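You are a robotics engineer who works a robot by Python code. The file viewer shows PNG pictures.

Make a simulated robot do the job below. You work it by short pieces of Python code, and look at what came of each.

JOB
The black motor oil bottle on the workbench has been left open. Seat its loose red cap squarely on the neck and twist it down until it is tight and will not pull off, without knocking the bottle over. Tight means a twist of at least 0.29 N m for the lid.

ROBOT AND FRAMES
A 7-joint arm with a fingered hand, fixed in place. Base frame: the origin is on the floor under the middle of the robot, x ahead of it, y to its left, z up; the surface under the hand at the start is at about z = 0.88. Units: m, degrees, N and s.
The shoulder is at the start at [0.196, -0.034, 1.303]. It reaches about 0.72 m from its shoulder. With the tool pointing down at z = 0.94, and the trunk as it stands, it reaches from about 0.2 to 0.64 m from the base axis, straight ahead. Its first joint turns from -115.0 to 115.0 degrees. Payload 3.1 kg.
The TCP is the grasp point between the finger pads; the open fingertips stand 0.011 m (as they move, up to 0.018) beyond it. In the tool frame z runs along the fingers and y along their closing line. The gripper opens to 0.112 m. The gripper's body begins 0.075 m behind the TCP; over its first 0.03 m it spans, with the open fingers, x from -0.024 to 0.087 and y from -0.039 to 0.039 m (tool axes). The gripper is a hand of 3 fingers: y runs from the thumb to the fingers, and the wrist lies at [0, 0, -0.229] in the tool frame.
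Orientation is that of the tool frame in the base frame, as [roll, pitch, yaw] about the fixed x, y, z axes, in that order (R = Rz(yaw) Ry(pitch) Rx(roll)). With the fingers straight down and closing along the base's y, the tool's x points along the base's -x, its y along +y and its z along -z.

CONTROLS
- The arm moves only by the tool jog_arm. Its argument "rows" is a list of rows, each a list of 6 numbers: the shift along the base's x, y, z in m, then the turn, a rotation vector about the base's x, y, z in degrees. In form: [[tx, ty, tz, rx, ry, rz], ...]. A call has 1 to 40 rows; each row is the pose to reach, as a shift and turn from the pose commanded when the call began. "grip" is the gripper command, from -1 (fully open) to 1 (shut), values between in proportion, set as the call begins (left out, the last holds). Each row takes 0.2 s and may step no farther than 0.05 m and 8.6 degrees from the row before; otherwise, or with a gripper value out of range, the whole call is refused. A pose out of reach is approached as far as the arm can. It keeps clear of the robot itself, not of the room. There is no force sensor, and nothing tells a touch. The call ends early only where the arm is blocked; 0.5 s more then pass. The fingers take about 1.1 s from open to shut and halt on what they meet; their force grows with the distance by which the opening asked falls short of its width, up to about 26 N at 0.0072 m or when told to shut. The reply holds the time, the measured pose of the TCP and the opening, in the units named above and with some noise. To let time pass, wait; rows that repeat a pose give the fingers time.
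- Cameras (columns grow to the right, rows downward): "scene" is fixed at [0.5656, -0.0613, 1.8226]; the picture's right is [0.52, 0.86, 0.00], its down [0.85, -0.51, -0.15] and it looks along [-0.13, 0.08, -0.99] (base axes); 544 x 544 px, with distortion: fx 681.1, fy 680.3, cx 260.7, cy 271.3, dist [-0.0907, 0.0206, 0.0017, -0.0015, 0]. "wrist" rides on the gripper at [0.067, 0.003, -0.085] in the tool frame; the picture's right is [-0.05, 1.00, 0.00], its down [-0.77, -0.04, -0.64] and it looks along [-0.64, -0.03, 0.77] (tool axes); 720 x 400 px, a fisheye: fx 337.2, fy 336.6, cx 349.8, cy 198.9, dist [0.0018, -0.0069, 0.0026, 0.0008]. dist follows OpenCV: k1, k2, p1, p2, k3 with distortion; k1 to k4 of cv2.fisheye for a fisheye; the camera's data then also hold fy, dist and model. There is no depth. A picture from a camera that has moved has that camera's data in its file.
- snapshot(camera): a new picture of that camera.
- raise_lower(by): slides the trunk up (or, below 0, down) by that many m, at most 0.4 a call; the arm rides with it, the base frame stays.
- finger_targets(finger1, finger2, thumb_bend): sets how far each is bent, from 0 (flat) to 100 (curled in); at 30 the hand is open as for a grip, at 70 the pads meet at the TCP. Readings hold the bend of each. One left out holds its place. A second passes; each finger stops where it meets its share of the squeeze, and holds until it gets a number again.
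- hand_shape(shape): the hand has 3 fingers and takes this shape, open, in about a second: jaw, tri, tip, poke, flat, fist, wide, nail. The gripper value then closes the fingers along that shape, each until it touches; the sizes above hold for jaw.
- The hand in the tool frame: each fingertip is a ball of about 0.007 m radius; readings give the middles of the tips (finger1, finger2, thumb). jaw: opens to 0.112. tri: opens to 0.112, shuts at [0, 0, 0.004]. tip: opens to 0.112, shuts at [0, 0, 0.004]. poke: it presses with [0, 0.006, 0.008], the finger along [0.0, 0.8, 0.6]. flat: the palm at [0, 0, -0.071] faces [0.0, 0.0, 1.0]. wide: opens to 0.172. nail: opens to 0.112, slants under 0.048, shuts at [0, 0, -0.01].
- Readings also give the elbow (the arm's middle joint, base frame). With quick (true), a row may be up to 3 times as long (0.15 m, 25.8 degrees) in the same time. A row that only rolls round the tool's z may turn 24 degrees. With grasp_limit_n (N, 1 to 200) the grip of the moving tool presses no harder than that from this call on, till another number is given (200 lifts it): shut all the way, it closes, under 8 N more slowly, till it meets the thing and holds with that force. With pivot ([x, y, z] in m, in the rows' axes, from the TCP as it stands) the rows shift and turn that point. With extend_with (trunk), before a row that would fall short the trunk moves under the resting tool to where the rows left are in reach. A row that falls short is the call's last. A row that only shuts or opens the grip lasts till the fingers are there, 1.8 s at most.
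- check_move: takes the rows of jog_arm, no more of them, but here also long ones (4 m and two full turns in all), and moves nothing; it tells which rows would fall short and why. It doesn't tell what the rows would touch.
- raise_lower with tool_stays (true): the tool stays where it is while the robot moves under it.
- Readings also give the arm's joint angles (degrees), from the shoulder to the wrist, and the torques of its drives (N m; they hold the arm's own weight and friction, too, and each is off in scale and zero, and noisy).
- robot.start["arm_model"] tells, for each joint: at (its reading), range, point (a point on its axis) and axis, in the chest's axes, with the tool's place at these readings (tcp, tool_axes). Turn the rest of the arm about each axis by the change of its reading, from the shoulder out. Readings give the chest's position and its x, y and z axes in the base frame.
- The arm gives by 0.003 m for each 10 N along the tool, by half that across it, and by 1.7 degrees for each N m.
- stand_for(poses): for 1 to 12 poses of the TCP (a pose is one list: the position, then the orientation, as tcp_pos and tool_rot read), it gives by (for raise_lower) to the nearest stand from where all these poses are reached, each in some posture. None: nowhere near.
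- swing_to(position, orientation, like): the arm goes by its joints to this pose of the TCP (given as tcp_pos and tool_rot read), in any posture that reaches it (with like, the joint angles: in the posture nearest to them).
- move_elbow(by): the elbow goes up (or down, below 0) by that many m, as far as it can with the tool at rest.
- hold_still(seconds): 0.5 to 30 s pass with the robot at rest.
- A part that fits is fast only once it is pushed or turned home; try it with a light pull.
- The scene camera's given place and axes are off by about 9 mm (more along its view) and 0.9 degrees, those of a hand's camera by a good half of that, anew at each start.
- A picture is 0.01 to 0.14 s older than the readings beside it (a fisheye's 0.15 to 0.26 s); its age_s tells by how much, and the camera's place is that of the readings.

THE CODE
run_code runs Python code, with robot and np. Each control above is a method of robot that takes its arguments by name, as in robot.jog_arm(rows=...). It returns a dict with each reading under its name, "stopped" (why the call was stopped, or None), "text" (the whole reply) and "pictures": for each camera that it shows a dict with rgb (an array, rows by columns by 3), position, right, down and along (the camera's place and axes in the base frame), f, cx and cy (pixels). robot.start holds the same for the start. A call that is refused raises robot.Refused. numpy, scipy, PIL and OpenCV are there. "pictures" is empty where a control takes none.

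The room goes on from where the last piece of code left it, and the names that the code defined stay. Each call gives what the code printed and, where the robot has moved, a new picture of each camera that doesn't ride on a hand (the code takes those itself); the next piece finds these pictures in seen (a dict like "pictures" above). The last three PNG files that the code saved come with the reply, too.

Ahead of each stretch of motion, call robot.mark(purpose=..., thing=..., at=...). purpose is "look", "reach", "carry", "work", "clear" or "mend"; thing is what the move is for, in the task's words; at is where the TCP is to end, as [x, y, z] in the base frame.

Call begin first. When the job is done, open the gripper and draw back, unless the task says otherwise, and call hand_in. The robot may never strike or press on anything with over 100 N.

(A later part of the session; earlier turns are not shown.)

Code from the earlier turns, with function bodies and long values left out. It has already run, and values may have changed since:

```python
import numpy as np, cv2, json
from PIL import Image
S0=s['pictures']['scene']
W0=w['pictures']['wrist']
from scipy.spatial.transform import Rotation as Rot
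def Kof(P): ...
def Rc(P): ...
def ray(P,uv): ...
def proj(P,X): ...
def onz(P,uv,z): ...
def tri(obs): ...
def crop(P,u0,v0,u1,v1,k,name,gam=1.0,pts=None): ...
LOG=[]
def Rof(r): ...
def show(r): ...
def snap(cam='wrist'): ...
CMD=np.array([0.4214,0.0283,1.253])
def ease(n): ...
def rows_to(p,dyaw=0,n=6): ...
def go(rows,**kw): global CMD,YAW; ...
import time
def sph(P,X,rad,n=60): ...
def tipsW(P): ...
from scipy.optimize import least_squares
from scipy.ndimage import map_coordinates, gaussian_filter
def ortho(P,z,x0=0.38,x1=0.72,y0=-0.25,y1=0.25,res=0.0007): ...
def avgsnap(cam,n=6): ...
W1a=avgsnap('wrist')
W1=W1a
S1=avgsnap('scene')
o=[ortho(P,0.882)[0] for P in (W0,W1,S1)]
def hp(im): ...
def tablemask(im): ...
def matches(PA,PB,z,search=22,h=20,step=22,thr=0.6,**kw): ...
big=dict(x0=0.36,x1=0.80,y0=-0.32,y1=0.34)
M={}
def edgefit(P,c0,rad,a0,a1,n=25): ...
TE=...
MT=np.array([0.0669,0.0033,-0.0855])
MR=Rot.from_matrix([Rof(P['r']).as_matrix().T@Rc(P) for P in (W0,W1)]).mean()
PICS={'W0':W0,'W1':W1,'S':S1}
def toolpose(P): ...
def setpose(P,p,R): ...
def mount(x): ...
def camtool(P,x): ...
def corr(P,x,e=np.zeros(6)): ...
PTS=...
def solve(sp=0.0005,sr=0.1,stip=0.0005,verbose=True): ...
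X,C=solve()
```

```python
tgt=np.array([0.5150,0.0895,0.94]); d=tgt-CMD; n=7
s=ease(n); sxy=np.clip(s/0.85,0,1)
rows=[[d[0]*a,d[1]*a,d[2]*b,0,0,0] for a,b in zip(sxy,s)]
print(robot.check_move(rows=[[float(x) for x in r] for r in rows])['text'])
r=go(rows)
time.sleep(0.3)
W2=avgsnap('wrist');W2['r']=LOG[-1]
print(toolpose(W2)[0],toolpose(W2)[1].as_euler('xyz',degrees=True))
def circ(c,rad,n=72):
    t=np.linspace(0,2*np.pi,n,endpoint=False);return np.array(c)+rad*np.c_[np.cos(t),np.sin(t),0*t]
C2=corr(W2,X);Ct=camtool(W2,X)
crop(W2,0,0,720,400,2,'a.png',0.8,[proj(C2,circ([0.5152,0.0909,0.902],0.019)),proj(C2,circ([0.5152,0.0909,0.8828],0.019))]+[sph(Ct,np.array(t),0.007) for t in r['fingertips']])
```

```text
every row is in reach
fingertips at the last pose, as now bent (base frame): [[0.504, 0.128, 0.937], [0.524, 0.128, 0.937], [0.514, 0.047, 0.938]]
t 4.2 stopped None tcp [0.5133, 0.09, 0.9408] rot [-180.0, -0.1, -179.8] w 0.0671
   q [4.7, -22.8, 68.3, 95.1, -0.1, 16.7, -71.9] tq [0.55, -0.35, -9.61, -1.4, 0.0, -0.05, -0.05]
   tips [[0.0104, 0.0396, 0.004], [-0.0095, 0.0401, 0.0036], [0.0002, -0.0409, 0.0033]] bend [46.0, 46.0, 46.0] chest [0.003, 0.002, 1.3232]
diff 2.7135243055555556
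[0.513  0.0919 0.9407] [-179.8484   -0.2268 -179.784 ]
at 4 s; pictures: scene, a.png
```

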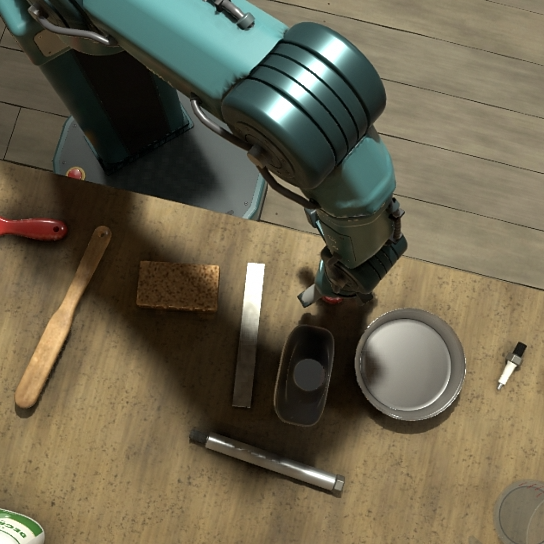

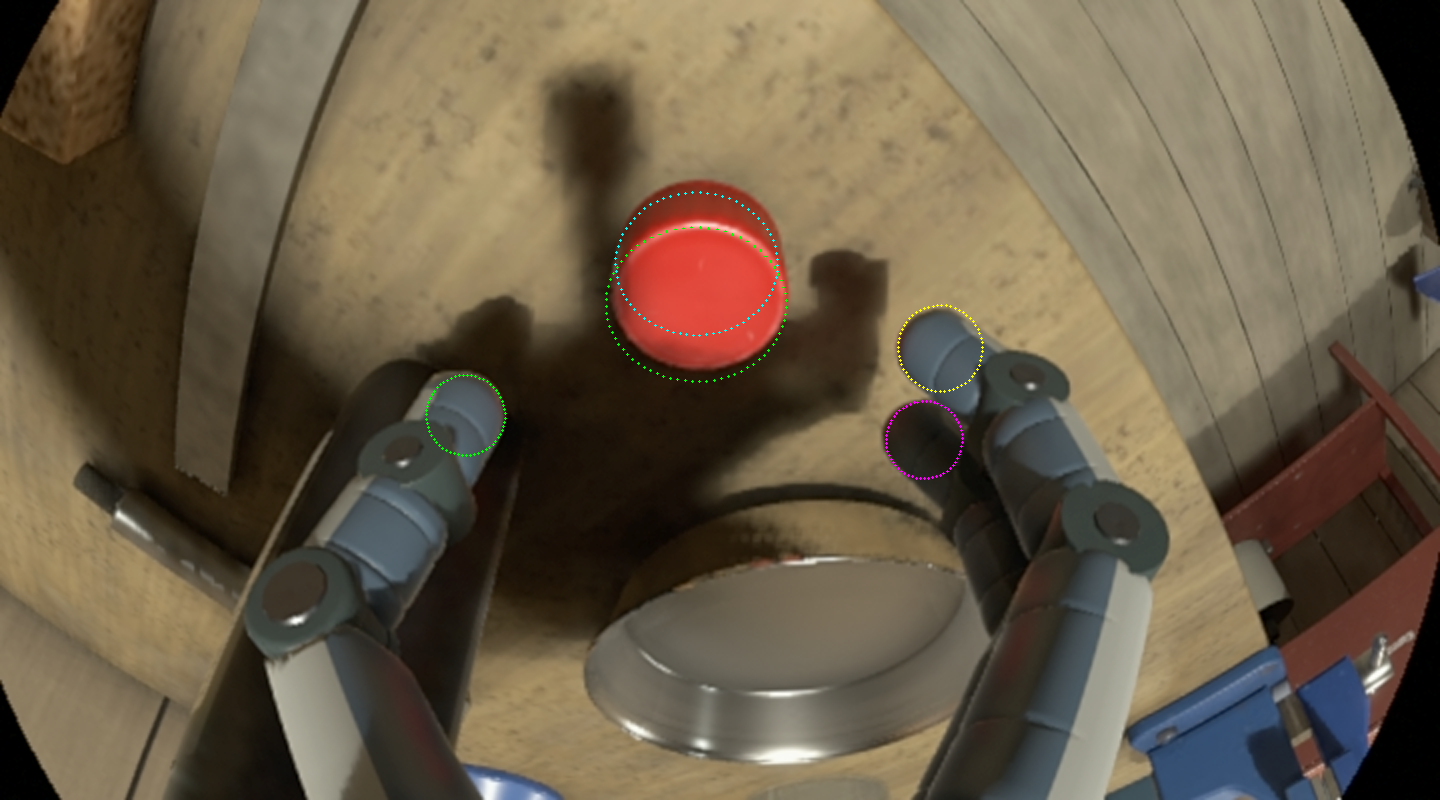

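```python
def toolpose_cam(P):
    R=Rot.from_matrix(Rc(P))*MR.inv(); return P['position']-R.apply(MT),R
def toolpose(P):
    p,R=toolpose_cam(P)
    if 'r' in P and 'tcp_pos' in P['r']:
        return 0.35*p+0.65*np.array(P['r']['tcp_pos']),Rot.concatenate([R,Rof(P['r'])]).mean([0.35,0.65])
    return p,R
PICS['W2']=W2
def matches2(a,b,search=10,**kw):
    return matches(C[a],C[b],X[12],search=search,**kw)
C['W2']=corr(W2,X)
M['W1','W2']=matches2('W1','W2',x0=0.40,x1=0.70,y0=-0.15,y1=0.26,step=14)
M['W0','W2']=matches2('W0','W2',x0=0.40,x1=0.70,y0=-0.15,y1=0.26,step=14)
for k,m in M.items(): print(k,len(m),np.median(m[:,4:],0),m[:,5:].std(0))
X,C=solve(sp=0.0006)
# cap outline from red mask
def redmask(P):
    f=P['rgb'].astype(float)+3; return np.log(f[...,0]/f[...,1])
def outline(P,c0,rmin,rmax,a0=0,a1=360,n=72,lev=0.65):
    g=redmask(P);pts=[]
    for a in np.radians(np.linspace(a0,a1,n,endpoint=False)):
        d=np.array([np.cos(a),-np.sin(a)]); s=np.arange(rmin,rmax,0.1); q=np.array(c0)+s[:,None]*d
        f=P['rgb'].astype(float); v=map_coordinates(f[...,0]-1.3*f[...,1],[q[:,1],q[:,0]],order=1)
        v=gaussian_filter(v,4); k=np.where(v>12)[0]
        if len(k)==0: continue
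        k=k[-1]; lo=max(k-30,0); dv=np.gradient(v)[lo:k+15]; pts.append(q[lo+dv.argmin()])
    return np.array(pts)
OL={'W2':outline(W2,(349.5,138),35,60),'W1':outline(W1,(378,90),14,28),'W0':outline(W0,(397.5,89),9,20)}
def cyl_sil_dist(P,pts,c,rad,z0,z1):
    # signed distance (m) of each ray to a vertical cylinder
    d=ray(P,pts); zs=np.linspace(z0,z1,40); t=(zs[None,:]-P['position'][2])/d[:,2:3]
    q=P['position'][None,None,:2]+t[...,None]*d[:,None,:2]
    return (np.linalg.norm(q-np.array(c),axis=2)-rad).min(1)
def fcap(p): return np.concatenate([cyl_sil_dist(C[k],o,p[:2],p[2],X[12],p[3]) for k,o in OL.items()])/0.0003
s=least_squares(fcap,[0.515,0.09,0.019,0.902],x_scale=0.001,loss='soft_l1');print(s.x,s.x[3]-X[12],np.std(s.fun))
cp=s.x
crop(W2,290,80,410,200,8,'a.png',0.8,[proj(C['W2'],circ([cp[0],cp[1],cp[3]],cp[2])),proj(C['W2'],circ([cp[0],cp[1],X[12]],cp[2])),OL['W2']])
print('cap in tool',toolpose(W2)[0]+X[26:29])
```

```text
('W0', 'W1') 130 [ 0.8977 -0.002  -0.0002] [0.0016 0.002 ]
('W1', 'S') 126 [ 0.8749 -0.0055 -0.0031] [0.0044 0.0035]
('W0', 'S') 243 [ 0.8685 -0.0069 -0.0033] [0.0026 0.0034]
('W1', 'W2') 19 [ 0.8529 -0.002   0.0013] [0.0005 0.0017]
('W0', 'W2') 23 [ 0.7959 -0.002   0.0012] [0.0013 0.0022]
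cost 326.71024644828765 1282
mount d [ 0.0046 -0.0003  0.0029] [0.0005 0.0004 0.0008] [-0.1045  0.5045 -0.2959] [0.0724 0.0759 0.2211]
scene d [ 0.0005 -0.0065  0.0088] [ 0.6996  0.1056 -0.0671]
table 0.8774152761302697 0.0012157028369072717 tip r 0.006909258949644546
W0 [-0.0002 -0.0006 -0.0003] [ 0.0588 -0.0057  0.0468]
W1 [-0.0005  0.0001 -0.001 ] [-0.042   0.0459 -0.0387]
W2 [0.0008 0.0005 0.0012] [ 0.0144 -0.0113 -0.0218]
neck (array([ 0.593 , -0.0142,  1.0878]), [array([-0.0002, -0.0002, -0.0001]), array([-0.0001,  0.0003, -0.0004]), array([ 0.0006, -0.0002,  0.    ])])
cap (array([0.5164, 0.0911, 0.897 ]), [array([ 0.0001, -0.0003, -0.    ]), array([-0.0001,  0.0003, -0.    ]), array([ 0.0001, -0.    , -0.    ])])
[0.5162 0.0913 0.0191 0.8983] 0.020884405044422683 2.5587827246814094
cap in tool [0.514  0.0912 0.942 ]
at 4 s; pictures: a.png
```

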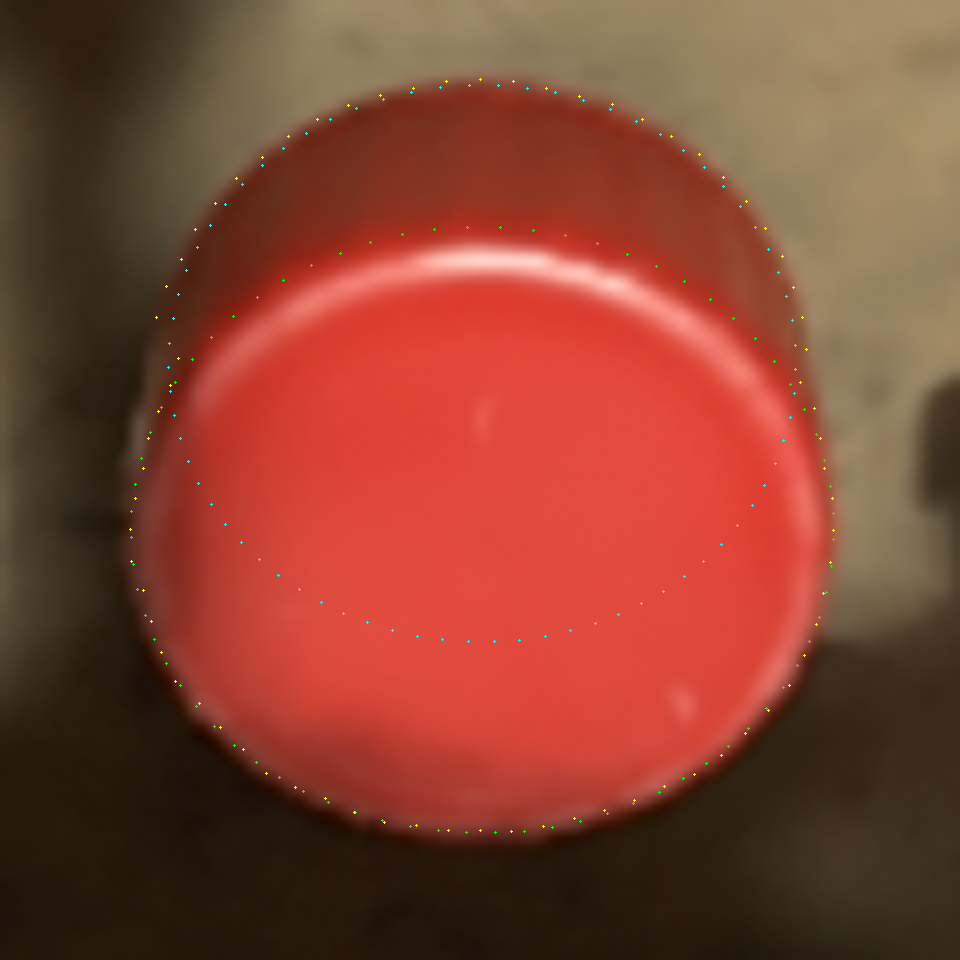

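```python
r=go(rows_to(CMD+[0.0018,-0.0007,-0.0485],0,4),grip=0.03)
time.sleep(0.3)
W3=snap();W3['r']=LOG[-1]
def captool(P,o,init,fixR=None,tilt=False):
    # cap pose in the tool frame from its outline; z0=top, z1=bottom (tool z)
    Ct=camtool(P,X); d=ray(Ct,o)
    def f(p):
        R=Rot.from_rotvec([p[3],p[4],0]) if tilt else Rot.identity()
        c=R.inv().apply(Ct['position']-p[:3]); dd=R.inv().apply(d)
        zs=np.linspace(-CH/2,CH/2,40); t=(zs[None,:]-c[2])/dd[:,2:3]
        q=c[None,None,:2]+t[...,None]*dd[:,None,:2]
        return (np.linalg.norm(q,axis=2)-CR).min(1)/0.0003
    s=least_squares(f,list(init)+([0,0] if tilt else []),x_scale=0.001,loss='cauchy'); return s.x,np.median(np.abs(s.fun))
CR=0.0191;CH=0.0209
c0=proj(camtool(W3,X),[0,0.001,0.004]); o=outline(W3,c0,45,90)
p3,e=captool(W3,o,[0,0,0.004]); print('cap mid in tool',p3,e)
crop(W3,200,100,500,320,4,'a.png',0.8,[o])
if abs(p3[0])<0.003 and abs(p3[1])<0.004 and 0.001<p3[2]<0.008:
    r=go([[0]*6],grip=1)
    time.sleep(0.3)
    W4=avgsnap('wrist');W4['r']=LOG[-1]
    o=outline(W4,c0,45,90); p4,e=captool(W4,o,[0,0,0.004]); print('cap mid in tool',p4,e)
    crop(W4,200,100,500,320,4,'b.png',0.8,[o])
```

```text
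t 5.4 stopped None tcp [0.5156, 0.0889, 0.8929] rot [-180.0, -0.1, -179.8] w 0.0536
   q [3.8, -20.9, 79.4, 85.6, -0.1, 15.1, -72.8] tq [-0.13, 0.09, -9.57, -1.65, -0.05, 0.08, 0.04]
   tips [[0.0094, 0.0334, 0.0049], [-0.0096, 0.033, 0.0042], [-0.0001, -0.0358, 0.0033]] bend [51.0, 51.0, 51.0] chest [0.003, 0.0019, 1.3232]
cap mid in tool [-0.0012  0.0026  0.0039] 0.6000743528463555
t 7.1 stopped None tcp [0.5156, 0.0889, 0.893] rot [-180.0, 0.0, -179.8] w 0.0315
   q [3.8, -20.9, 79.4, 85.6, -0.1, 15.0, -72.8] tq [0.19, -0.26, -9.92, -1.43, 0.03, 0.04, -0.01]
   tips [[0.0096, 0.0225, 0.0038], [-0.0104, 0.0222, 0.004], [0.0002, -0.0214, 0.0021]] bend [59.0, 59.0, 58.0] chest [0.003, 0.0019, 1.3232]
diff 3.811673611111111
cap mid in tool [-0.0003  0.0004  0.0022] 0.7266621012754054
at 7 s; pictures: scene, a.png, b.png
```

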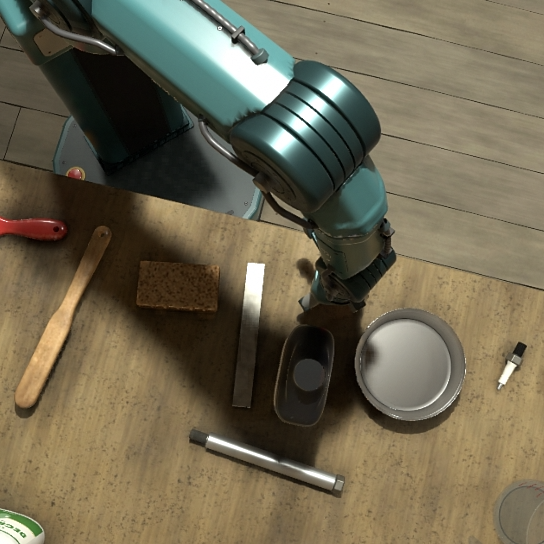

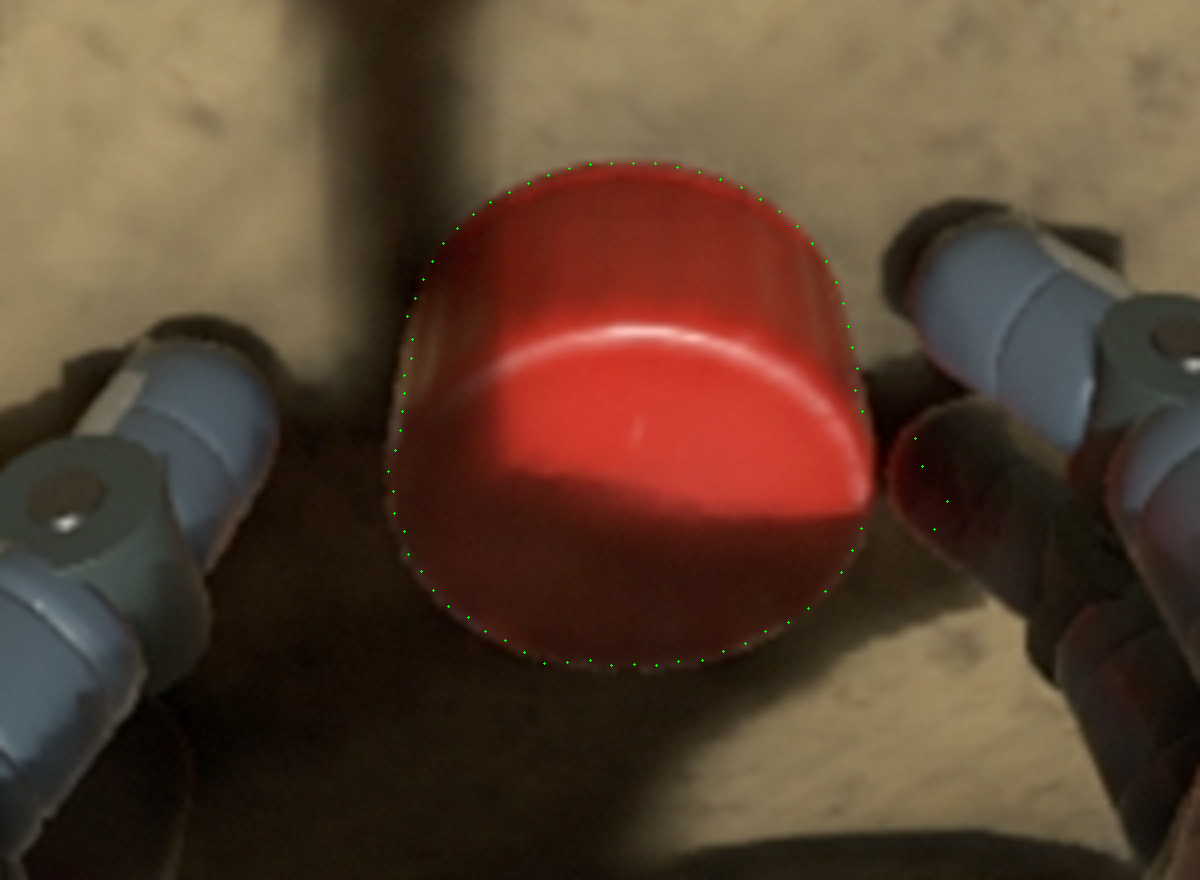

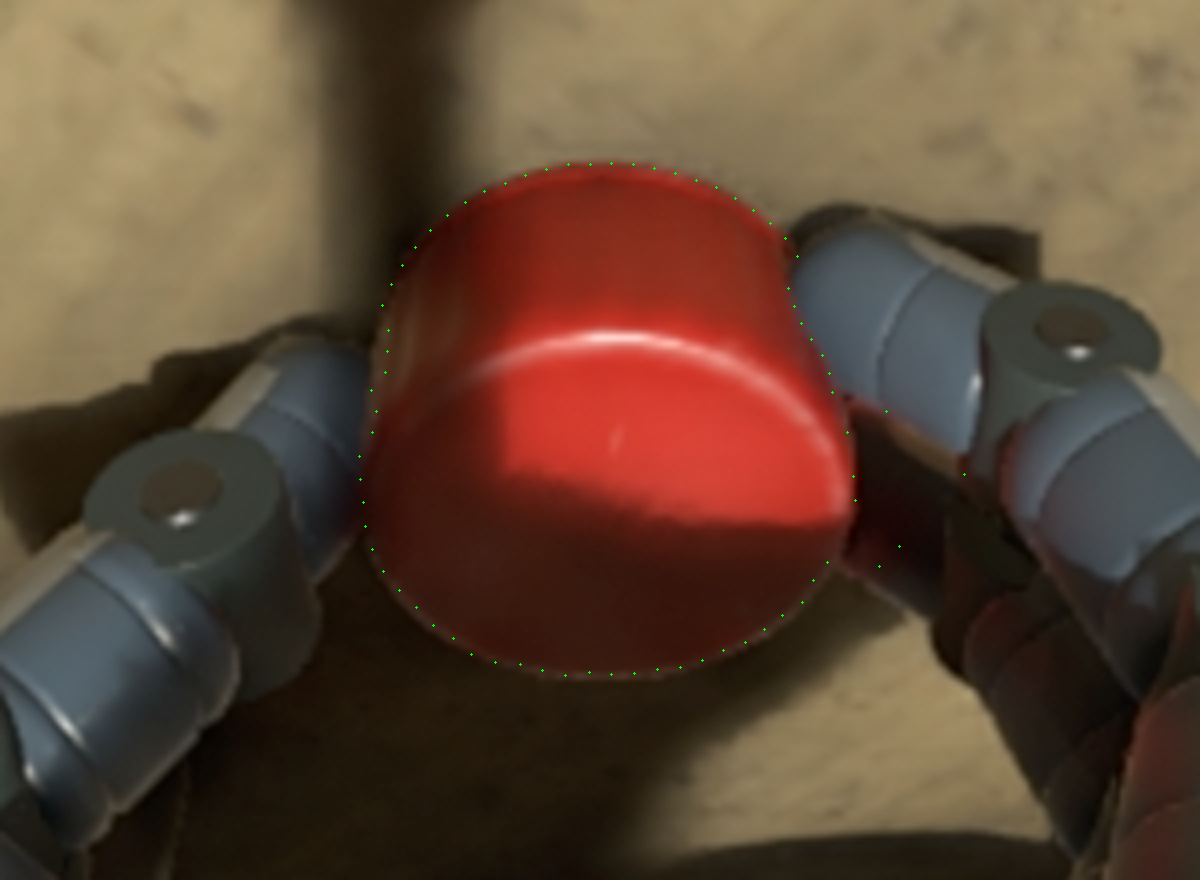

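```python
o3=outline(W3,c0,45,90,n=180); o4=outline(W4,c0,45,90,n=180)
print(captool(W3,o3,[0,0,0.004],tilt=True)); print(captool(W4,o4,[0,0,0.004],tilt=True))
for P,o in((W3,o3),(W4,o4)):
    p,e=captool(P,o,[0,0,0.004],tilt=True); print(p[:3]*1000,np.degrees(p[3:]))
# neck rim fit
def darkedge(P,c0,ax,n=48,sign=1):
    g=np.log(P['rgb'].astype(float).mean(2)+15); pts=[]
    base=ax
    for b in base:
        d=b-c0; L=np.linalg.norm(d); d=d/L; s=np.arange(L-3,L+3,0.1); q=c0+s[:,None]*d
        v=map_coordinates(P['rgb'].astype(float).mean(2),[q[:,1],q[:,0]],order=3); pts.append(q[(sign*np.gradient(gaussian_filter(v,3))).argmax()])
    return np.array(pts)
NK=np.array([0.593,-0.0142,1.0878])
NE={}
for k,sg in (('W0',1),('W1',1),('S',-1)):
    NE[k]=darkedge(C[k],proj(C[k],NK),proj(C[k],circ(NK,0.0168,48)),sign=sg)
def fn(p): return np.concatenate([np.linalg.norm(onz(C[k],e,p[2])[:,:2]-p[:2],axis=1)-p[3] for k,e in NE.items()])/0.0004
s=least_squares(fn,[*NK,0.0168],x_scale=0.001,loss='cauchy');print('neck',s.x)
crop(W1,190,290,290,360,9,'a.png',0.5,[NE['W1'],proj(C['W1'],circ(s.x[:3],s.x[3]))])
crop(S1,280,345,340,405,12,'b.png',0.6,[NE['S'],proj(C['S'],circ(s.x[:3],s.x[3]))])
d=np.array([0.593,-0.0142,1.125])-CMD
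for yw in (70,80,85,90,95):
    print(yw,robot.check_move(rows=[[0,0,0.21,0,0,30],[*map(float,d),0,0,yw],[*map(float,d-[0,0,0.04]),0,0,yw],[*map(float,d-[0,0,0.04]),0,0,yw-160],[*map(float,d-[0,0,0.04]),0,0,yw-320]])['text'])
```

```text
(array([-0.0011,  0.0026,  0.0038,  0.0217, -0.0044]), np.float64(0.6606147413779652))
(array([-0.0004,  0.0003,  0.0026,  0.0365, -0.0347]), np.float64(0.5453552818899278))
[-1.0751  2.6263  3.7838] [ 1.2436 -0.2515]
[-0.434   0.3398  2.6281] [ 2.0921 -1.9882]
neck [ 0.5929 -0.014   1.0891  0.0168]
70 every row is in reach
fingertips at the last pose, as now bent (base frame): [[0.574, -0.032, 1.082], [0.568, -0.013, 1.082], [0.612, -0.008, 1.083]]
80 every row is in reach
fingertips at the last pose, as now bent (base frame): [[0.578, -0.035, 1.082], [0.568, -0.018, 1.082], [0.611, -0.004, 1.083]]
85 every row is in reach
fingertips at the last pose, as now bent (base frame): [[0.579, -0.036, 1.082], [0.568, -0.02, 1.082], [0.61, -0.003, 1.083]]
90 every row is in reach
fingertips at the last pose, as now bent (base frame): [[0.581, -0.037, 1.082], [0.568, -0.022, 1.082], [0.609, -0.001, 1.083]]
95 every row is in reach
fingertips at the last pose, as now bent (base frame): [[0.583, -0.038, 1.082], [0.569, -0.024, 1.082], [0.607, 0.0, 1.083]]
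at 7 s; pictures: scene, a.png, b.png
```

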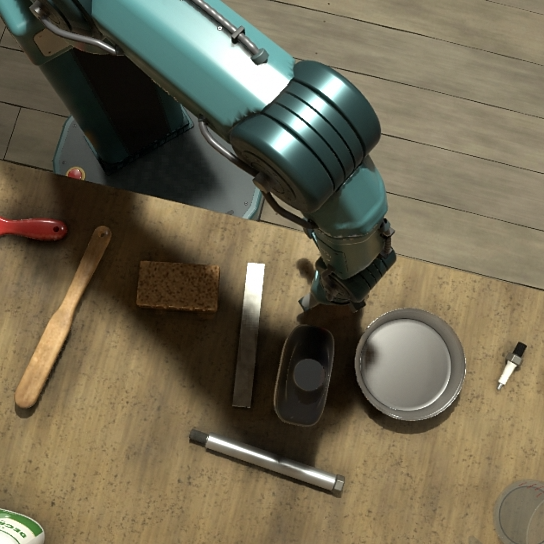

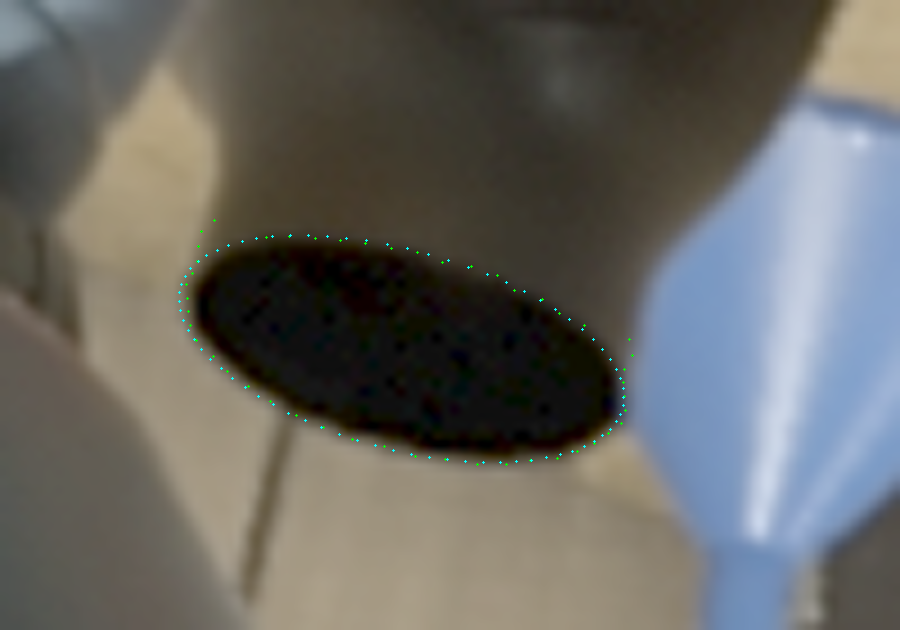

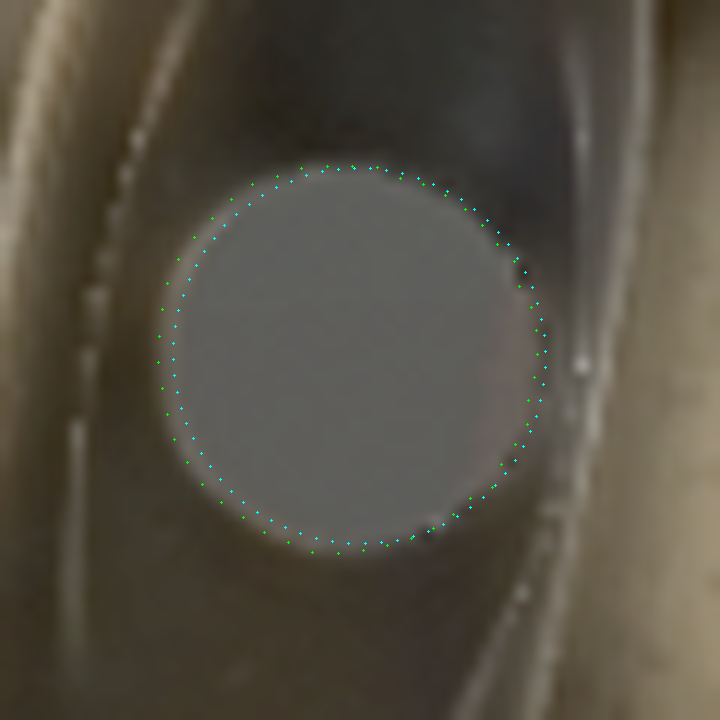

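```python
def ss(t): t=np.clip(t,0,1); return 3*t*t-2*t**3
def lin_ease(t,w=0.6): t=np.clip(t,0,1); return w*t+(1-w)*ss(t)
tgt=np.array([0.584,0.008,1.128]); d=tgt-CMD; n=15; rows=[]
for i in range(1,n+1):
    z=(1.136-CMD[2])*ss(i/9)-(0.008)*ss((i-10)/5)
    a=ss((i-5.5)/9.5); yw=78*lin_ease((i-4)/11)
    rows.append([d[0]*a,d[1]*a,z,0,0,yw])
R_=np.array(rows); print(np.c_[R_[:,:3]+CMD,R_[:,5]]); print(np.abs(np.diff(R_,axis=0)).max(0))
print(robot.check_move(rows=R_.tolist())['text'])
robot.mark(purpose='carry',thing='red cap',at=[0.593,-0.014,1.09])
r=go(rows)
time.sleep(0.3)
W5=avgsnap('wrist');W5['r']=LOG[-1]
C5=corr(W5,X)
crop(W5,0,0,720,400,2,'a.png',0.7,[proj(C5,circ([0.5929,-0.014,1.089],0.0168))])
o=outline(W5,c0,45,90,n=180);p,e=captool(W5,o,[0,0,0.004],tilt=True); print(p[:3]*1000,np.degrees(p[3:]),e)
```

```text
[[ 0.5168  0.0888  0.8999  0.    ]
 [ 0.5168  0.0888  0.9224  0.    ]
 [ 0.5168  0.0888  0.9549  0.    ]
 [ 0.5168  0.0888  0.9935  0.    ]
 [ 0.5168  0.0888  1.034   4.9812]
 [ 0.5173  0.0882  1.0726 11.2282]
 [ 0.5213  0.0834  1.1051 18.4598]
 [ 0.5283  0.075   1.1276 26.3946]
 [ 0.5374  0.064   1.136  34.7513]
 [ 0.5477  0.0516  1.136  43.2487]
 [ 0.5583  0.0389  1.1352 51.6054]
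 [ 0.5681  0.0271  1.1332 59.5402]
 [ 0.5763  0.0172  1.1308 66.7718]
 [ 0.5819  0.0105  1.1288 73.0188]
 [ 0.584   0.008   1.128  78.    ]]
[0.0105 0.0127 0.0406 0.     0.     8.4974]
every row is in reach
fingertips at the last pose, as now bent (base frame): [[0.559, 0.002, 1.125], [0.563, 0.021, 1.125], [0.604, 0.002, 1.126]]
t 10.5 stopped None tcp [0.5844, 0.0059, 1.13] rot [-180.0, 0.0, -101.8] w 0.0315
   q [18.7, -26.2, 44.5, 81.9, 0.0, 53.4, -160.6] tq [0.44, -0.68, -9.79, -2.89, 0.05, -0.04, -0.02]
   tips [[0.0096, 0.0225, 0.0038], [-0.0104, 0.0222, 0.004], [0.0002, -0.0214, 0.0021]] bend [59.0, 59.0, 58.0] chest [0.0035, 0.0016, 1.3227]
diff 0.8082291666666667
[-0.1883  0.4537  1.8442] [ 2.9063 -2.3281] 0.5155489404755123
at 10 s; pictures: scene, a.png
```

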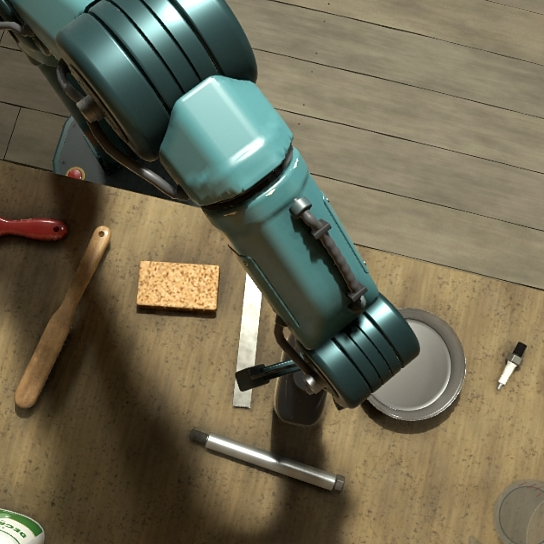

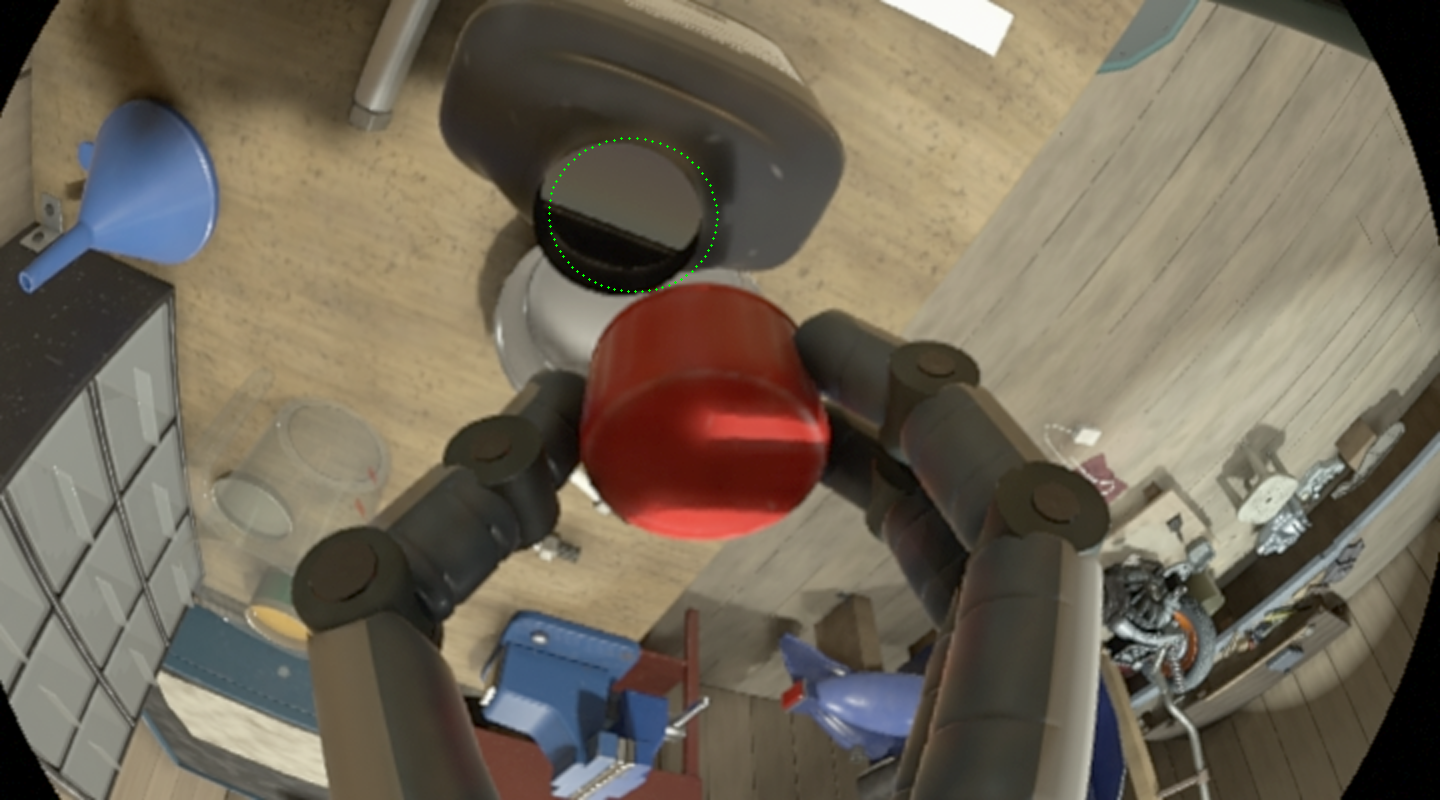

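```python
print(toolpose_cam(W5)[0],toolpose_cam(W5)[1].as_euler('xyz',degrees=True),CMD)
PICS['W5']=W5;C['W5']=corr(W5,X)
kw=dict(x0=0.42,x1=0.86,y0=-0.15,y1=0.36,step=18)
M['W5','S']=matches2('W5','S',search=14,**kw);M['W5','W1']=matches2('W5','W1',search=14,**kw);M['W5','W0']=matches2('W5','W0',search=14,**kw)
for k,m in M.items(): print(k,len(m),np.median(m[:,4:],0) if len(m) else None,m[:,5:].std(0) if len(m) else None)
crop(W5,245,45,385,165,8,'a.png',0.6)
```

```text
[0.5842 0.0076 1.1292] [-179.9533    0.0658 -101.8131] [0.584 0.008 1.128]
('W0', 'W1') 130 [ 0.8977 -0.002  -0.0002] [0.0016 0.002 ]
('W1', 'S') 126 [ 0.8749 -0.0055 -0.0031] [0.0044 0.0035]
('W0', 'S') 243 [ 0.8685 -0.0069 -0.0033] [0.0026 0.0034]
('W1', 'W2') 19 [ 0.8529 -0.002   0.0013] [0.0005 0.0017]
('W0', 'W2') 23 [ 0.7959 -0.002   0.0012] [0.0013 0.0022]
('W5', 'S') 43 [ 0.9     0.0012 -0.0071] [0.003  0.0071]
('W5', 'W1') 38 [0.9161 0.0023 0.0072] [0.0024 0.0036]
('W5', 'W0') 42 [0.9024 0.0018 0.0072] [0.0023 0.005 ]
at 10 s; pictures: a.png
```

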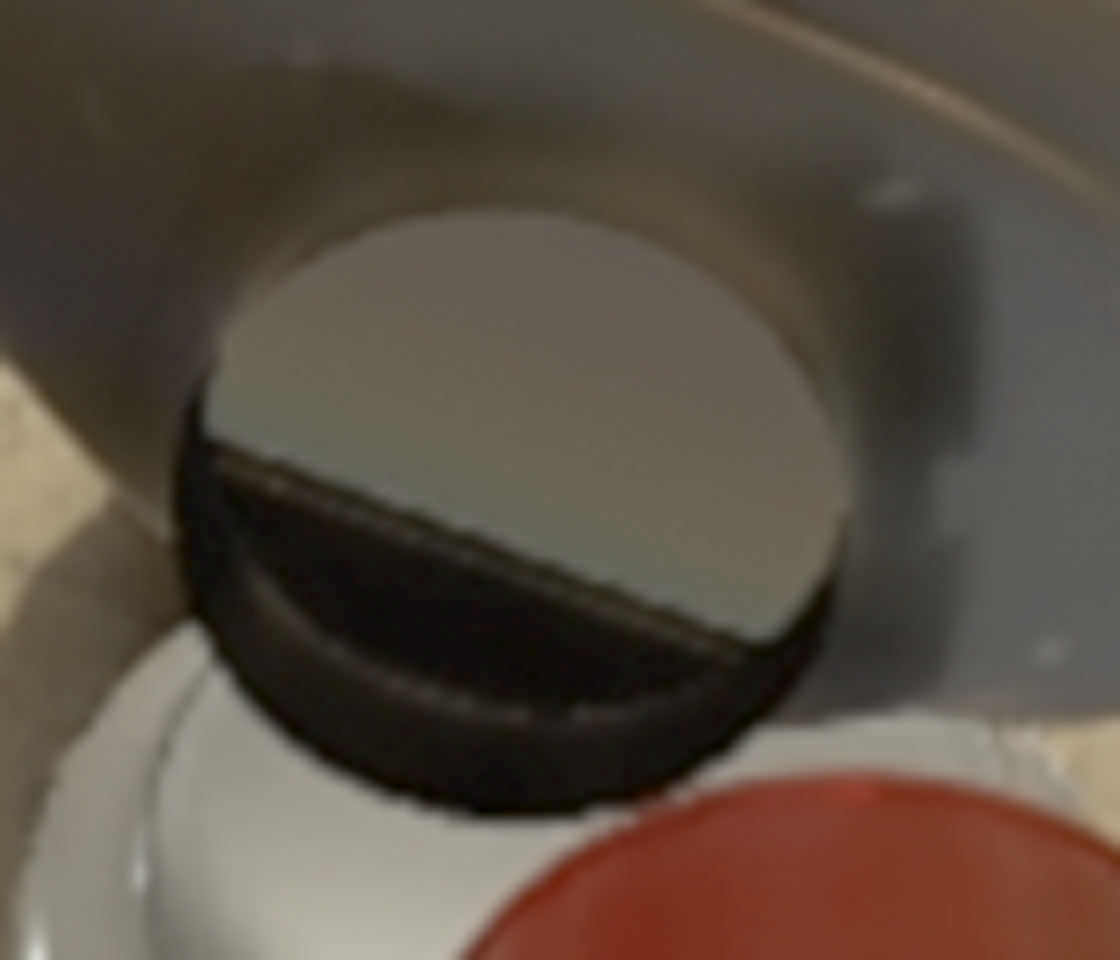

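```python
rimpx=np.array([(510,208),(400,225),(300,277),(225,345),(180,440),(172,510),(185,590),(220,665),(290,745),(400,800),(530,819),(620,808),(720,760),(790,690),(835,600),(852,500),(820,390),(740,290),(630,228)],float)
rim5=(rimpx+.5)/8-.5+[245,45]
def fr(p): return (np.linalg.norm(onz(C['W5'],rim5,p[2])[:,:2]-p[:2],axis=1)-0.0168)/0.0003
s=least_squares(fr,[0.593,-0.014,1.089],x_scale=0.001);print(s.x,np.std(s.fun))
PTS['neck']={'W0':tuple(proj(C['W0'],[0.5929,-0.014,1.089])),'W1':tuple(proj(C['W1'],[0.5929,-0.014,1.089])),'S':(308.8,374.5),'W5':tuple(proj(C['W5'],s.x))}
print(PTS['neck'])
X,C=solve(sp=0.0007)
M['W5','S']=matches2('W5','S',search=6,**kw);M['W5','W1']=matches2('W5','W1',search=6,**kw);M['W5','W0']=matches2('W5','W0',search=6,**kw)
M['W1','W2']=matches2('W1','W2',search=6,x0=0.40,x1=0.70,y0=-0.15,y1=0.26,step=14)
for k,m in M.items(): print(k,len(m),np.median(m[:,4:],0) if len(m) else None,m[:,5:].std(0) if len(m) else None)
X,C=solve(sp=0.0007)
NE['W5']=rim5
def fn(p): return np.concatenate([np.linalg.norm(onz(C[k],e,p[2])[:,:2]-p[:2],axis=1)-p[3] for k,e in NE.items() if k!='S'])/0.0004
s=least_squares(fn,[*NK,0.0168],x_scale=0.001,loss='cauchy');print('neck',s.x); NK=s.x[:3]
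wn=[k for k in PICS if k[0]=='W'];i=wn.index('W5');p5=toolpose(W5)[0]+X[14+6*i:17+6*i];print('tool',p5,'neck-tool',NK-p5)
s=least_squares(fr,[0.593,-0.014,1.089],x_scale=0.001);print('W5 only',s.x,np.std(s.fun))
for P in (W3,W4,W5):
    o=outline(P,c0,45,90,n=180);p,e=captool(P,o,[0,0,0.004],tilt=True); print(p[:3]*1000,np.degrees(p[3:]),e,captool(P,o,[0,0,0.004])[0]*1000)
```

```text
[ 0.5958 -0.0145  1.0902] 0.5606114542306172
{'W0': (np.float64(315.34079980221475), np.float64(233.07314690086574)), 'W1': (np.float64(234.0173364982124), np.float64(329.00615298238324)), 'S': (308.8, 374.5), 'W5': (np.float64(307.96594237512335), np.float64(110.757551512395))}
cost 778.9694811689092 1537
mount d [0.0034 0.0004 0.0044] [0.0005 0.0004 0.0008] [-0.0188  0.4426  0.1896] [0.0646 0.0658 0.206 ]
scene d [ 0.0022 -0.0033  0.0072] [0.5053 0.1165 0.1602]
table 0.8765327096637466 0.0010907806848288516 tip r 0.007354605730232314
W0 [-0.0002 -0.0008 -0.0002] [0.0671 0.0561 0.7216]
W1 [-0.0006 -0.0002 -0.0009] [-0.0162  0.1118  0.6417]
W2 [0.0007 0.0002 0.0015] [-0.0777 -0.0047  0.3079]
W5 [ 0.      0.0008 -0.0004] [ 0.1475  0.018  -1.7233]
neck (array([ 0.5945, -0.0137,  1.088 ]), [array([ 0.0001, -0.0004,  0.0001]), array([-0.    , -0.0003,  0.0003]), array([ 0.0005, -0.0004, -0.    ]), array([-0.001 ,  0.001 ,  0.0001])])
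cap (array([0.5173, 0.0907, 0.8961]), [array([ 0.0001, -0.0003, -0.    ]), array([-0.0001,  0.0003, -0.    ]), array([ 0.0001, -0.    , -0.    ])])
('W0', 'W1') 130 [ 0.8977 -0.002  -0.0002] [0.0016 0.002 ]
('W1', 'S') 126 [ 0.8749 -0.0055 -0.0031] [0.0044 0.0035]
('W0', 'S') 243 [ 0.8685 -0.0069 -0.0033] [0.0026 0.0034]
('W1', 'W2') 22 [ 0.8439 -0.0001  0.0001] [0.0005 0.0002]
('W0', 'W2') 23 [ 0.7959 -0.002   0.0012] [0.0013 0.0022]
('W5', 'S') 22 [ 0.9038  0.0001 -0.0001] [0.0009 0.0008]
('W5', 'W1') 35 [ 0.9559  0.0003 -0.    ] [0.0008 0.0007]
('W5', 'W0') 44 [0.9364 0.0001 0.0003] [0.0007 0.0006]
cost 649.2082823886996 1499
mount d [0.0033 0.0004 0.0048] [0.0005 0.0004 0.0008] [0.0028 0.3643 0.1747] [0.0656 0.067  0.2055]
scene d [ 0.0012 -0.0037  0.0082] [ 0.4885  0.0489 -0.0595]
table 0.8761049527856857 0.0010932277940749007 tip r 0.007420685675559117
W0 [-0.0004 -0.0007  0.0002] [0.0879 0.1074 0.4904]
W1 [-0.0005 -0.0003 -0.0007] [0.001  0.1736 0.4096]
W2 [0.0008 0.     0.0017] [-0.0599 -0.0216  0.2049]
W5 [ 0.0001  0.0011 -0.0013] [ 0.2335 -0.0649 -1.1514]
neck (array([ 0.5945, -0.0142,  1.0883]), [array([ 0.0002, -0.0004,  0.0003]), array([-0.    , -0.0005,  0.0003]), array([ 0.0007, -0.0003,  0.    ]), array([-0.0014,  0.001 ,  0.    ])])
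cap (array([0.518 , 0.0904, 0.8957]), [array([ 0.0001, -0.0003, -0.    ]), array([-0.0001,  0.0003, -0.    ]), array([ 0., -0., -0.])])
neck [ 0.5947 -0.0144  1.0877  0.0167]
tool [0.5845 0.0076 1.1284] neck-tool [ 0.0102 -0.0219 -0.0407]
W5 only [ 0.5959 -0.0121  1.0872] 0.5679954200477003
[-2.6335  2.519   5.5306] [ 1.3553 -0.3809] 0.6606182685290248 [-2.6598  2.488   5.5243]
[-1.9708  0.24    4.3722] [ 2.218  -2.1107] 0.5453399347316903 [-1.8139  0.2465  3.9882]
[-1.7242  0.3575  3.589 ] [ 3.0351 -2.4435] 0.5155741197086783 [-1.4898  0.3139  3.0332]
at 10 s; pictures: none, as the robot has not moved
```

```python
def solve2(sp=0.0007,sr=(0.1,0.1,0.1),stip=0.0005,sf=0.01,sc=2.0,sk=0.003,verbose=True,x0=None):
    wn=[k for k in PICS if k[0]=='W']; N=14+6*len(wn)
    def intr(P,x):
        Q=dict(P); o=N if P['model']=='fisheye' else N+4
        Q['f']=P['f']*(1+x[o]);Q['fy']=P['fy']*(1+x[o]);Q['cx']=P['cx']+x[o+1]*300;Q['cy']=P['cy']+x[o+2]*300
        dd=np.array(P['dist'],float);dd[0]+=x[o+3];Q['dist']=dd; return Q
    def cams(x): 
        C={k:intr(corr(PICS[k],x,x[14+6*i:20+6*i]),x) for i,k in enumerate(wn)}; C['S']=intr(corr(PICS['S'],x),x); return C
    def f(x,parts=False):
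        C=cams(x); res=[x[0:3]/0.004,x[3:6]/np.radians(0.4),x[6:9]/0.007,x[9:12]/np.radians(0.7),[(x[12]-0.88)/0.01,(x[13]-0.007)/0.0005],x[N:N+8]/np.array([sf,sc/300,sc/300,sk]*2)]
        for i,k in enumerate(wn): res+= [x[14+6*i:17+6*i]/sp,x[17+6*i:20+6*i]/np.radians(sr)]
        for (a,b),m in M.items():
            if len(m)<2: continue
            d=(onz(C[a],m[:,0:2],x[12])-onz(C[b],m[:,2:4],x[12]))[:,:2].ravel()/0.0004
            if parts: print(a,b,np.median(np.abs(d))*0.4)
            res.append(d/(1+d*d/2)**0.35)
        for k,E in TE.items():
            Ct=intr(camtool(PICS[k],x),x)
            for tip,e in zip(PICS[k]['r']['fingertips'],E):
                if e is None: continue
                tip=np.array(tip); 
                d=(np.linalg.norm(np.cross(ray(Ct,e),tip-Ct['position']),axis=1)-x[13])/stip
                res.append(d/(1+d*d/2)**0.35*np.sqrt(3/len(e)))
        for n,o in PTS.items():
            A=np.zeros((3,3));b=np.zeros(3);Ms=[]
            for k,uv in o.items():
                d=ray(C[k],uv);Mm=np.eye(3)-np.outer(d,d);A+=Mm;b+=Mm@C[k]['position'];Ms.append((Mm,C[k]['position']))
            Xp=np.linalg.solve(A,b); res+=[Mm@(Xp-p)/0.0005 for Mm,p in Ms]
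        return np.concatenate(res)
    x0=np.zeros(N+8);x0[:len(X)]=X[:N+8]
    s=least_squares(f,x0,x_scale=0.001); x=s.x; sd=np.sqrt(np.diag(np.linalg.inv(s.jac.T@s.jac)))
    print('cost',s.cost,len(s.fun));print('mount d',x[:3],sd[:3],np.degrees(x[3:6]),np.degrees(sd[3:6]));print('scene d',x[6:9],np.degrees(x[9:12]));print('table',x[12],sd[12],'tip r',x[13]); print('intr',x[N:]*([1,300,300,1]*2))
    for i,k in enumerate(wn): print(k,x[14+6*i:17+6*i],np.degrees(x[17+6*i:20+6*i]))
    C=cams(x); f(x,True)
    for n,o in PTS.items(): print(n,tri([(C[k],uv) for k,uv in o.items()]))
    return x,C,intr
PTS['neck']['W5']=(308.6,108.9)
s=least_squares(fr,[0.593,-0.014,1.089],x_scale=0.001);PTS['neck']['W5']=tuple(proj(C['W5'],s.x))
print('--- intrinsics free');Xa,Ca,ia=solve2(sf=0.02,sc=4,sk=0.01)
print('--- yaw free');Xb,Cb,ib=solve2(sr=(0.1,0.1,3),sf=1e-5,sc=1e-2,sk=1e-5)
print('--- both');Xc,Cc,ic=solve2(sr=(0.1,0.1,3),sf=0.02,sc=4,sk=0.01)
```

```text
--- intrinsics free
cost 622.9509979203566 1507
mount d [0.0039 0.0005 0.0033] [0.0005 0.0004 0.0009] [0.2068 0.4747 0.1876] [0.137  0.1262 0.2202]
scene d [ 0.0102 -0.0002 -0.0032] [0.1769 0.7573 0.1018]
table 0.8767031220981104 0.0011205009918725088 tip r 0.007372534979047789
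intr [ 0.013  -1.0262  0.6761 -0.0053 -0.0037 -2.3916 -0.2568  0.0113]
W0 [-0.0003 -0.0003  0.0007] [0.0409 0.1362 0.4909]
W1 [-0.0009 -0.0003 -0.0008] [-0.0949  0.0672  0.3755]
W2 [ 0.0011 -0.0007  0.0013] [-0.0861 -0.0416  0.1891]
W5 [ 0.      0.0013 -0.0011] [ 0.1612  0.1025 -1.0958]
W0 W1 0.11851931062650811
W1 S 0.12183504286455636
W0 S 0.11854873579575376
W1 W2 0.09054788143351283
W0 W2 0.15172696443584502
W5 S 0.6651142821129385
W5 W1 0.6886614617843123
W5 W0 0.7406324642428643
neck (array([ 0.5951, -0.0136,  1.087 ]), [array([ 0.0002, -0.0007,  0.0004]), array([ 0.0002, -0.0004,  0.0007]), array([0.0004, 0.0004, 0.    ]), array([-0.0016,  0.0007, -0.0001])])
cap (array([0.5179, 0.0897, 0.8956]), [array([ 0.0001, -0.0003, -0.    ]), array([-0.0001,  0.0003, -0.    ]), array([ 0., -0., -0.])])
--- yaw free
cost 346.2595028475098 1507
mount d [ 0.004  -0.0002  0.0036] [0.0005 0.0004 0.0008] [-0.0802  0.4616 -0.3882] [0.0646 0.066  0.2583]
scene d [ 0.0017 -0.007   0.0089] [ 0.7269  0.1114 -0.0811]
table 0.8762837548688823 0.001087081106685051 tip r 0.0070767185967511685
intr [ 0.     -0.0002  0.     -0.     -0.      0.      0.     -0.    ]
W0 [-0.0001 -0.0007 -0.0001] [ 0.0905  0.0307 -0.0564]
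W1 [-0.0003  0.0001 -0.001 ] [-0.0194  0.0893 -0.1452]
W2 [0.001  0.0006 0.0012] [ 0.0015 -0.0378 -0.1701]
W5 [-0.0006  0.0001 -0.0002] [ 0.0443 -0.0556 -3.5154]
W0 W1 0.10122341773586424
W1 S 0.1356021449695974
W0 S 0.11486465328607032
W1 W2 0.07232325778564613
W0 W2 0.1645468709749187
W5 S 0.1469956422351995
W5 W1 0.06947155647500647
W5 W0 0.0873701827985296
neck (array([ 0.5942, -0.0143,  1.0881]), [array([-0.0002, -0.0001, -0.0001]), array([-0.0001, -0.    , -0.0002]), array([ 0.0007, -0.0002,  0.    ]), array([-0.0004,  0.0002, -0.    ])])
cap (array([0.5174, 0.0912, 0.8959]), [array([ 0.0001, -0.0003, -0.    ]), array([-0.0001,  0.0003, -0.    ]), array([ 0.0001, -0.    , -0.    ])])
--- both
cost 339.86469999856456 1507
mount d [ 0.0044 -0.0003  0.0028] [0.0005 0.0004 0.0008] [ 0.0889  0.4804 -0.3348] [0.13   0.1211 0.2598]
scene d [ 0.006  -0.004  -0.0009] [ 0.6183  0.3338 -0.0545]
table 0.876624948856071 0.0011008686696222286 tip r 0.007002812955577447
intr [ 0.0058 -1.1847  0.4526 -0.0023 -0.007   0.8493  0.9608  0.006 ]
W0 [-0.0002 -0.0006  0.0002] [ 0.0732  0.0522 -0.0984]
W1 [-0.0005  0.0001 -0.001 ] [-0.0684  0.0631 -0.2067]
W2 [0.0012 0.0004 0.0011] [-0.0122 -0.0471 -0.2266]
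W5 [-0.0006  0.0002 -0.0002] [ 0.0449  0.0131 -3.4968]
W0 W1 0.1115019142148288
W1 S 0.12367997006484943
W0 S 0.10853251794468166
W1 W2 0.0590473167566101
W0 W2 0.17464833012654363
W5 S 0.1361257614739854
W5 W1 0.07559830647754784
W5 W0 0.07852753054419376
neck (array([ 0.5944, -0.014 ,  1.0877]), [array([-0.0001, -0.0002, -0.    ]), array([0.    , 0.0001, 0.    ]), array([0.0003, 0.0001, 0.    ]), array([-0.0003,  0.0001, -0.0001])])
cap (array([0.5174, 0.091 , 0.896 ]), [array([ 0.0001, -0.0003, -0.    ]), array([-0.0001,  0.0003, -0.    ]), array([ 0.0001, -0.    , -0.    ])])
at 10 s; pictures: none, as the robot has not moved
```

```python
X=Xb[:-8].copy(); C=Cb
s=least_squares(fr,[0.593,-0.014,1.089],x_scale=0.001);print('W5 only',s.x,np.std(s.fun))
s=least_squares(fn,[*NK,0.0168],x_scale=0.001,loss='cauchy');print('neck',s.x); NK=s.x[:3]; NR=s.x[3]
e5=X[14+6*3:20+6*3]; p5=toolpose(W5)[0]+e5[:3]; R5=Rot.from_rotvec(e5[3:])*toolpose(W5)[1]
o=outline(W5,c0,45,90,n=180);pc,e=captool(W5,o,[0,0,0.004],tilt=True)
capbot=pc[:3]+Rot.from_rotvec([pc[3],pc[4],0]).apply([0,0,CH/2]); print(pc,capbot)
dl=NK-(p5+R5.apply(0.5*(capbot+pc[:3]*[1,1,0]+[0,0,capbot[2]]))); print('shift to touch',dl)
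d=dl+[0,0,0.009]
n=4; rows=[[d[0]*ss(i/3.6),d[1]*ss(i/3.6),d[2]*ss(i/4),0,0,3*ss(i/4)] for i in range(1,n+1)]
r=go(rows)
time.sleep(0.3)
W6=avgsnap('wrist');W6['r']=LOG[-1]
print(toolpose_cam(W6)[0],toolpose_cam(W6)[1].as_euler('xyz',degrees=True),CMD)
C['W6']=corr(W6,X,e5)
crop(W6,220,0,500,280,4,'a.png',0.6,[proj(C['W6'],circ(NK,NR))])
crop(W6,290,100,410,180,10,'b.png',0.6)
```

```text
W5 only [ 0.5941 -0.0144  1.0893] 0.5666866195942005
neck [ 0.5943 -0.0139  1.088   0.0168]
[-0.0009  0.0006  0.0026  0.0511 -0.0415] [-0.0013  0.      0.013 ]
shift to touch [ 0.0106 -0.0216 -0.0285]
t 11.6 stopped None tcp [0.5938, -0.0149, 1.1096] rot [179.8, -0.2, -99.0] w 0.0315
   q [19.8, -24.4, 49.5, 77.7, -0.1, 53.0, -166.4] tq [0.9, 0.21, -9.89, -3.08, -0.17, -0.1, -0.02]
   tips [[0.0096, 0.0225, 0.0038], [-0.0104, 0.0222, 0.004], [0.0002, -0.0214, 0.0021]] bend [59.0, 59.0, 58.0] chest [0.0035, 0.0018, 1.3227]
diff 0.8488206018518518
[ 0.5963 -0.0133  1.1096] [179.8027  -0.1332 -98.8741] [ 0.5946 -0.0136  1.1085]
at 12 s; pictures: scene, a.png, b.png
```

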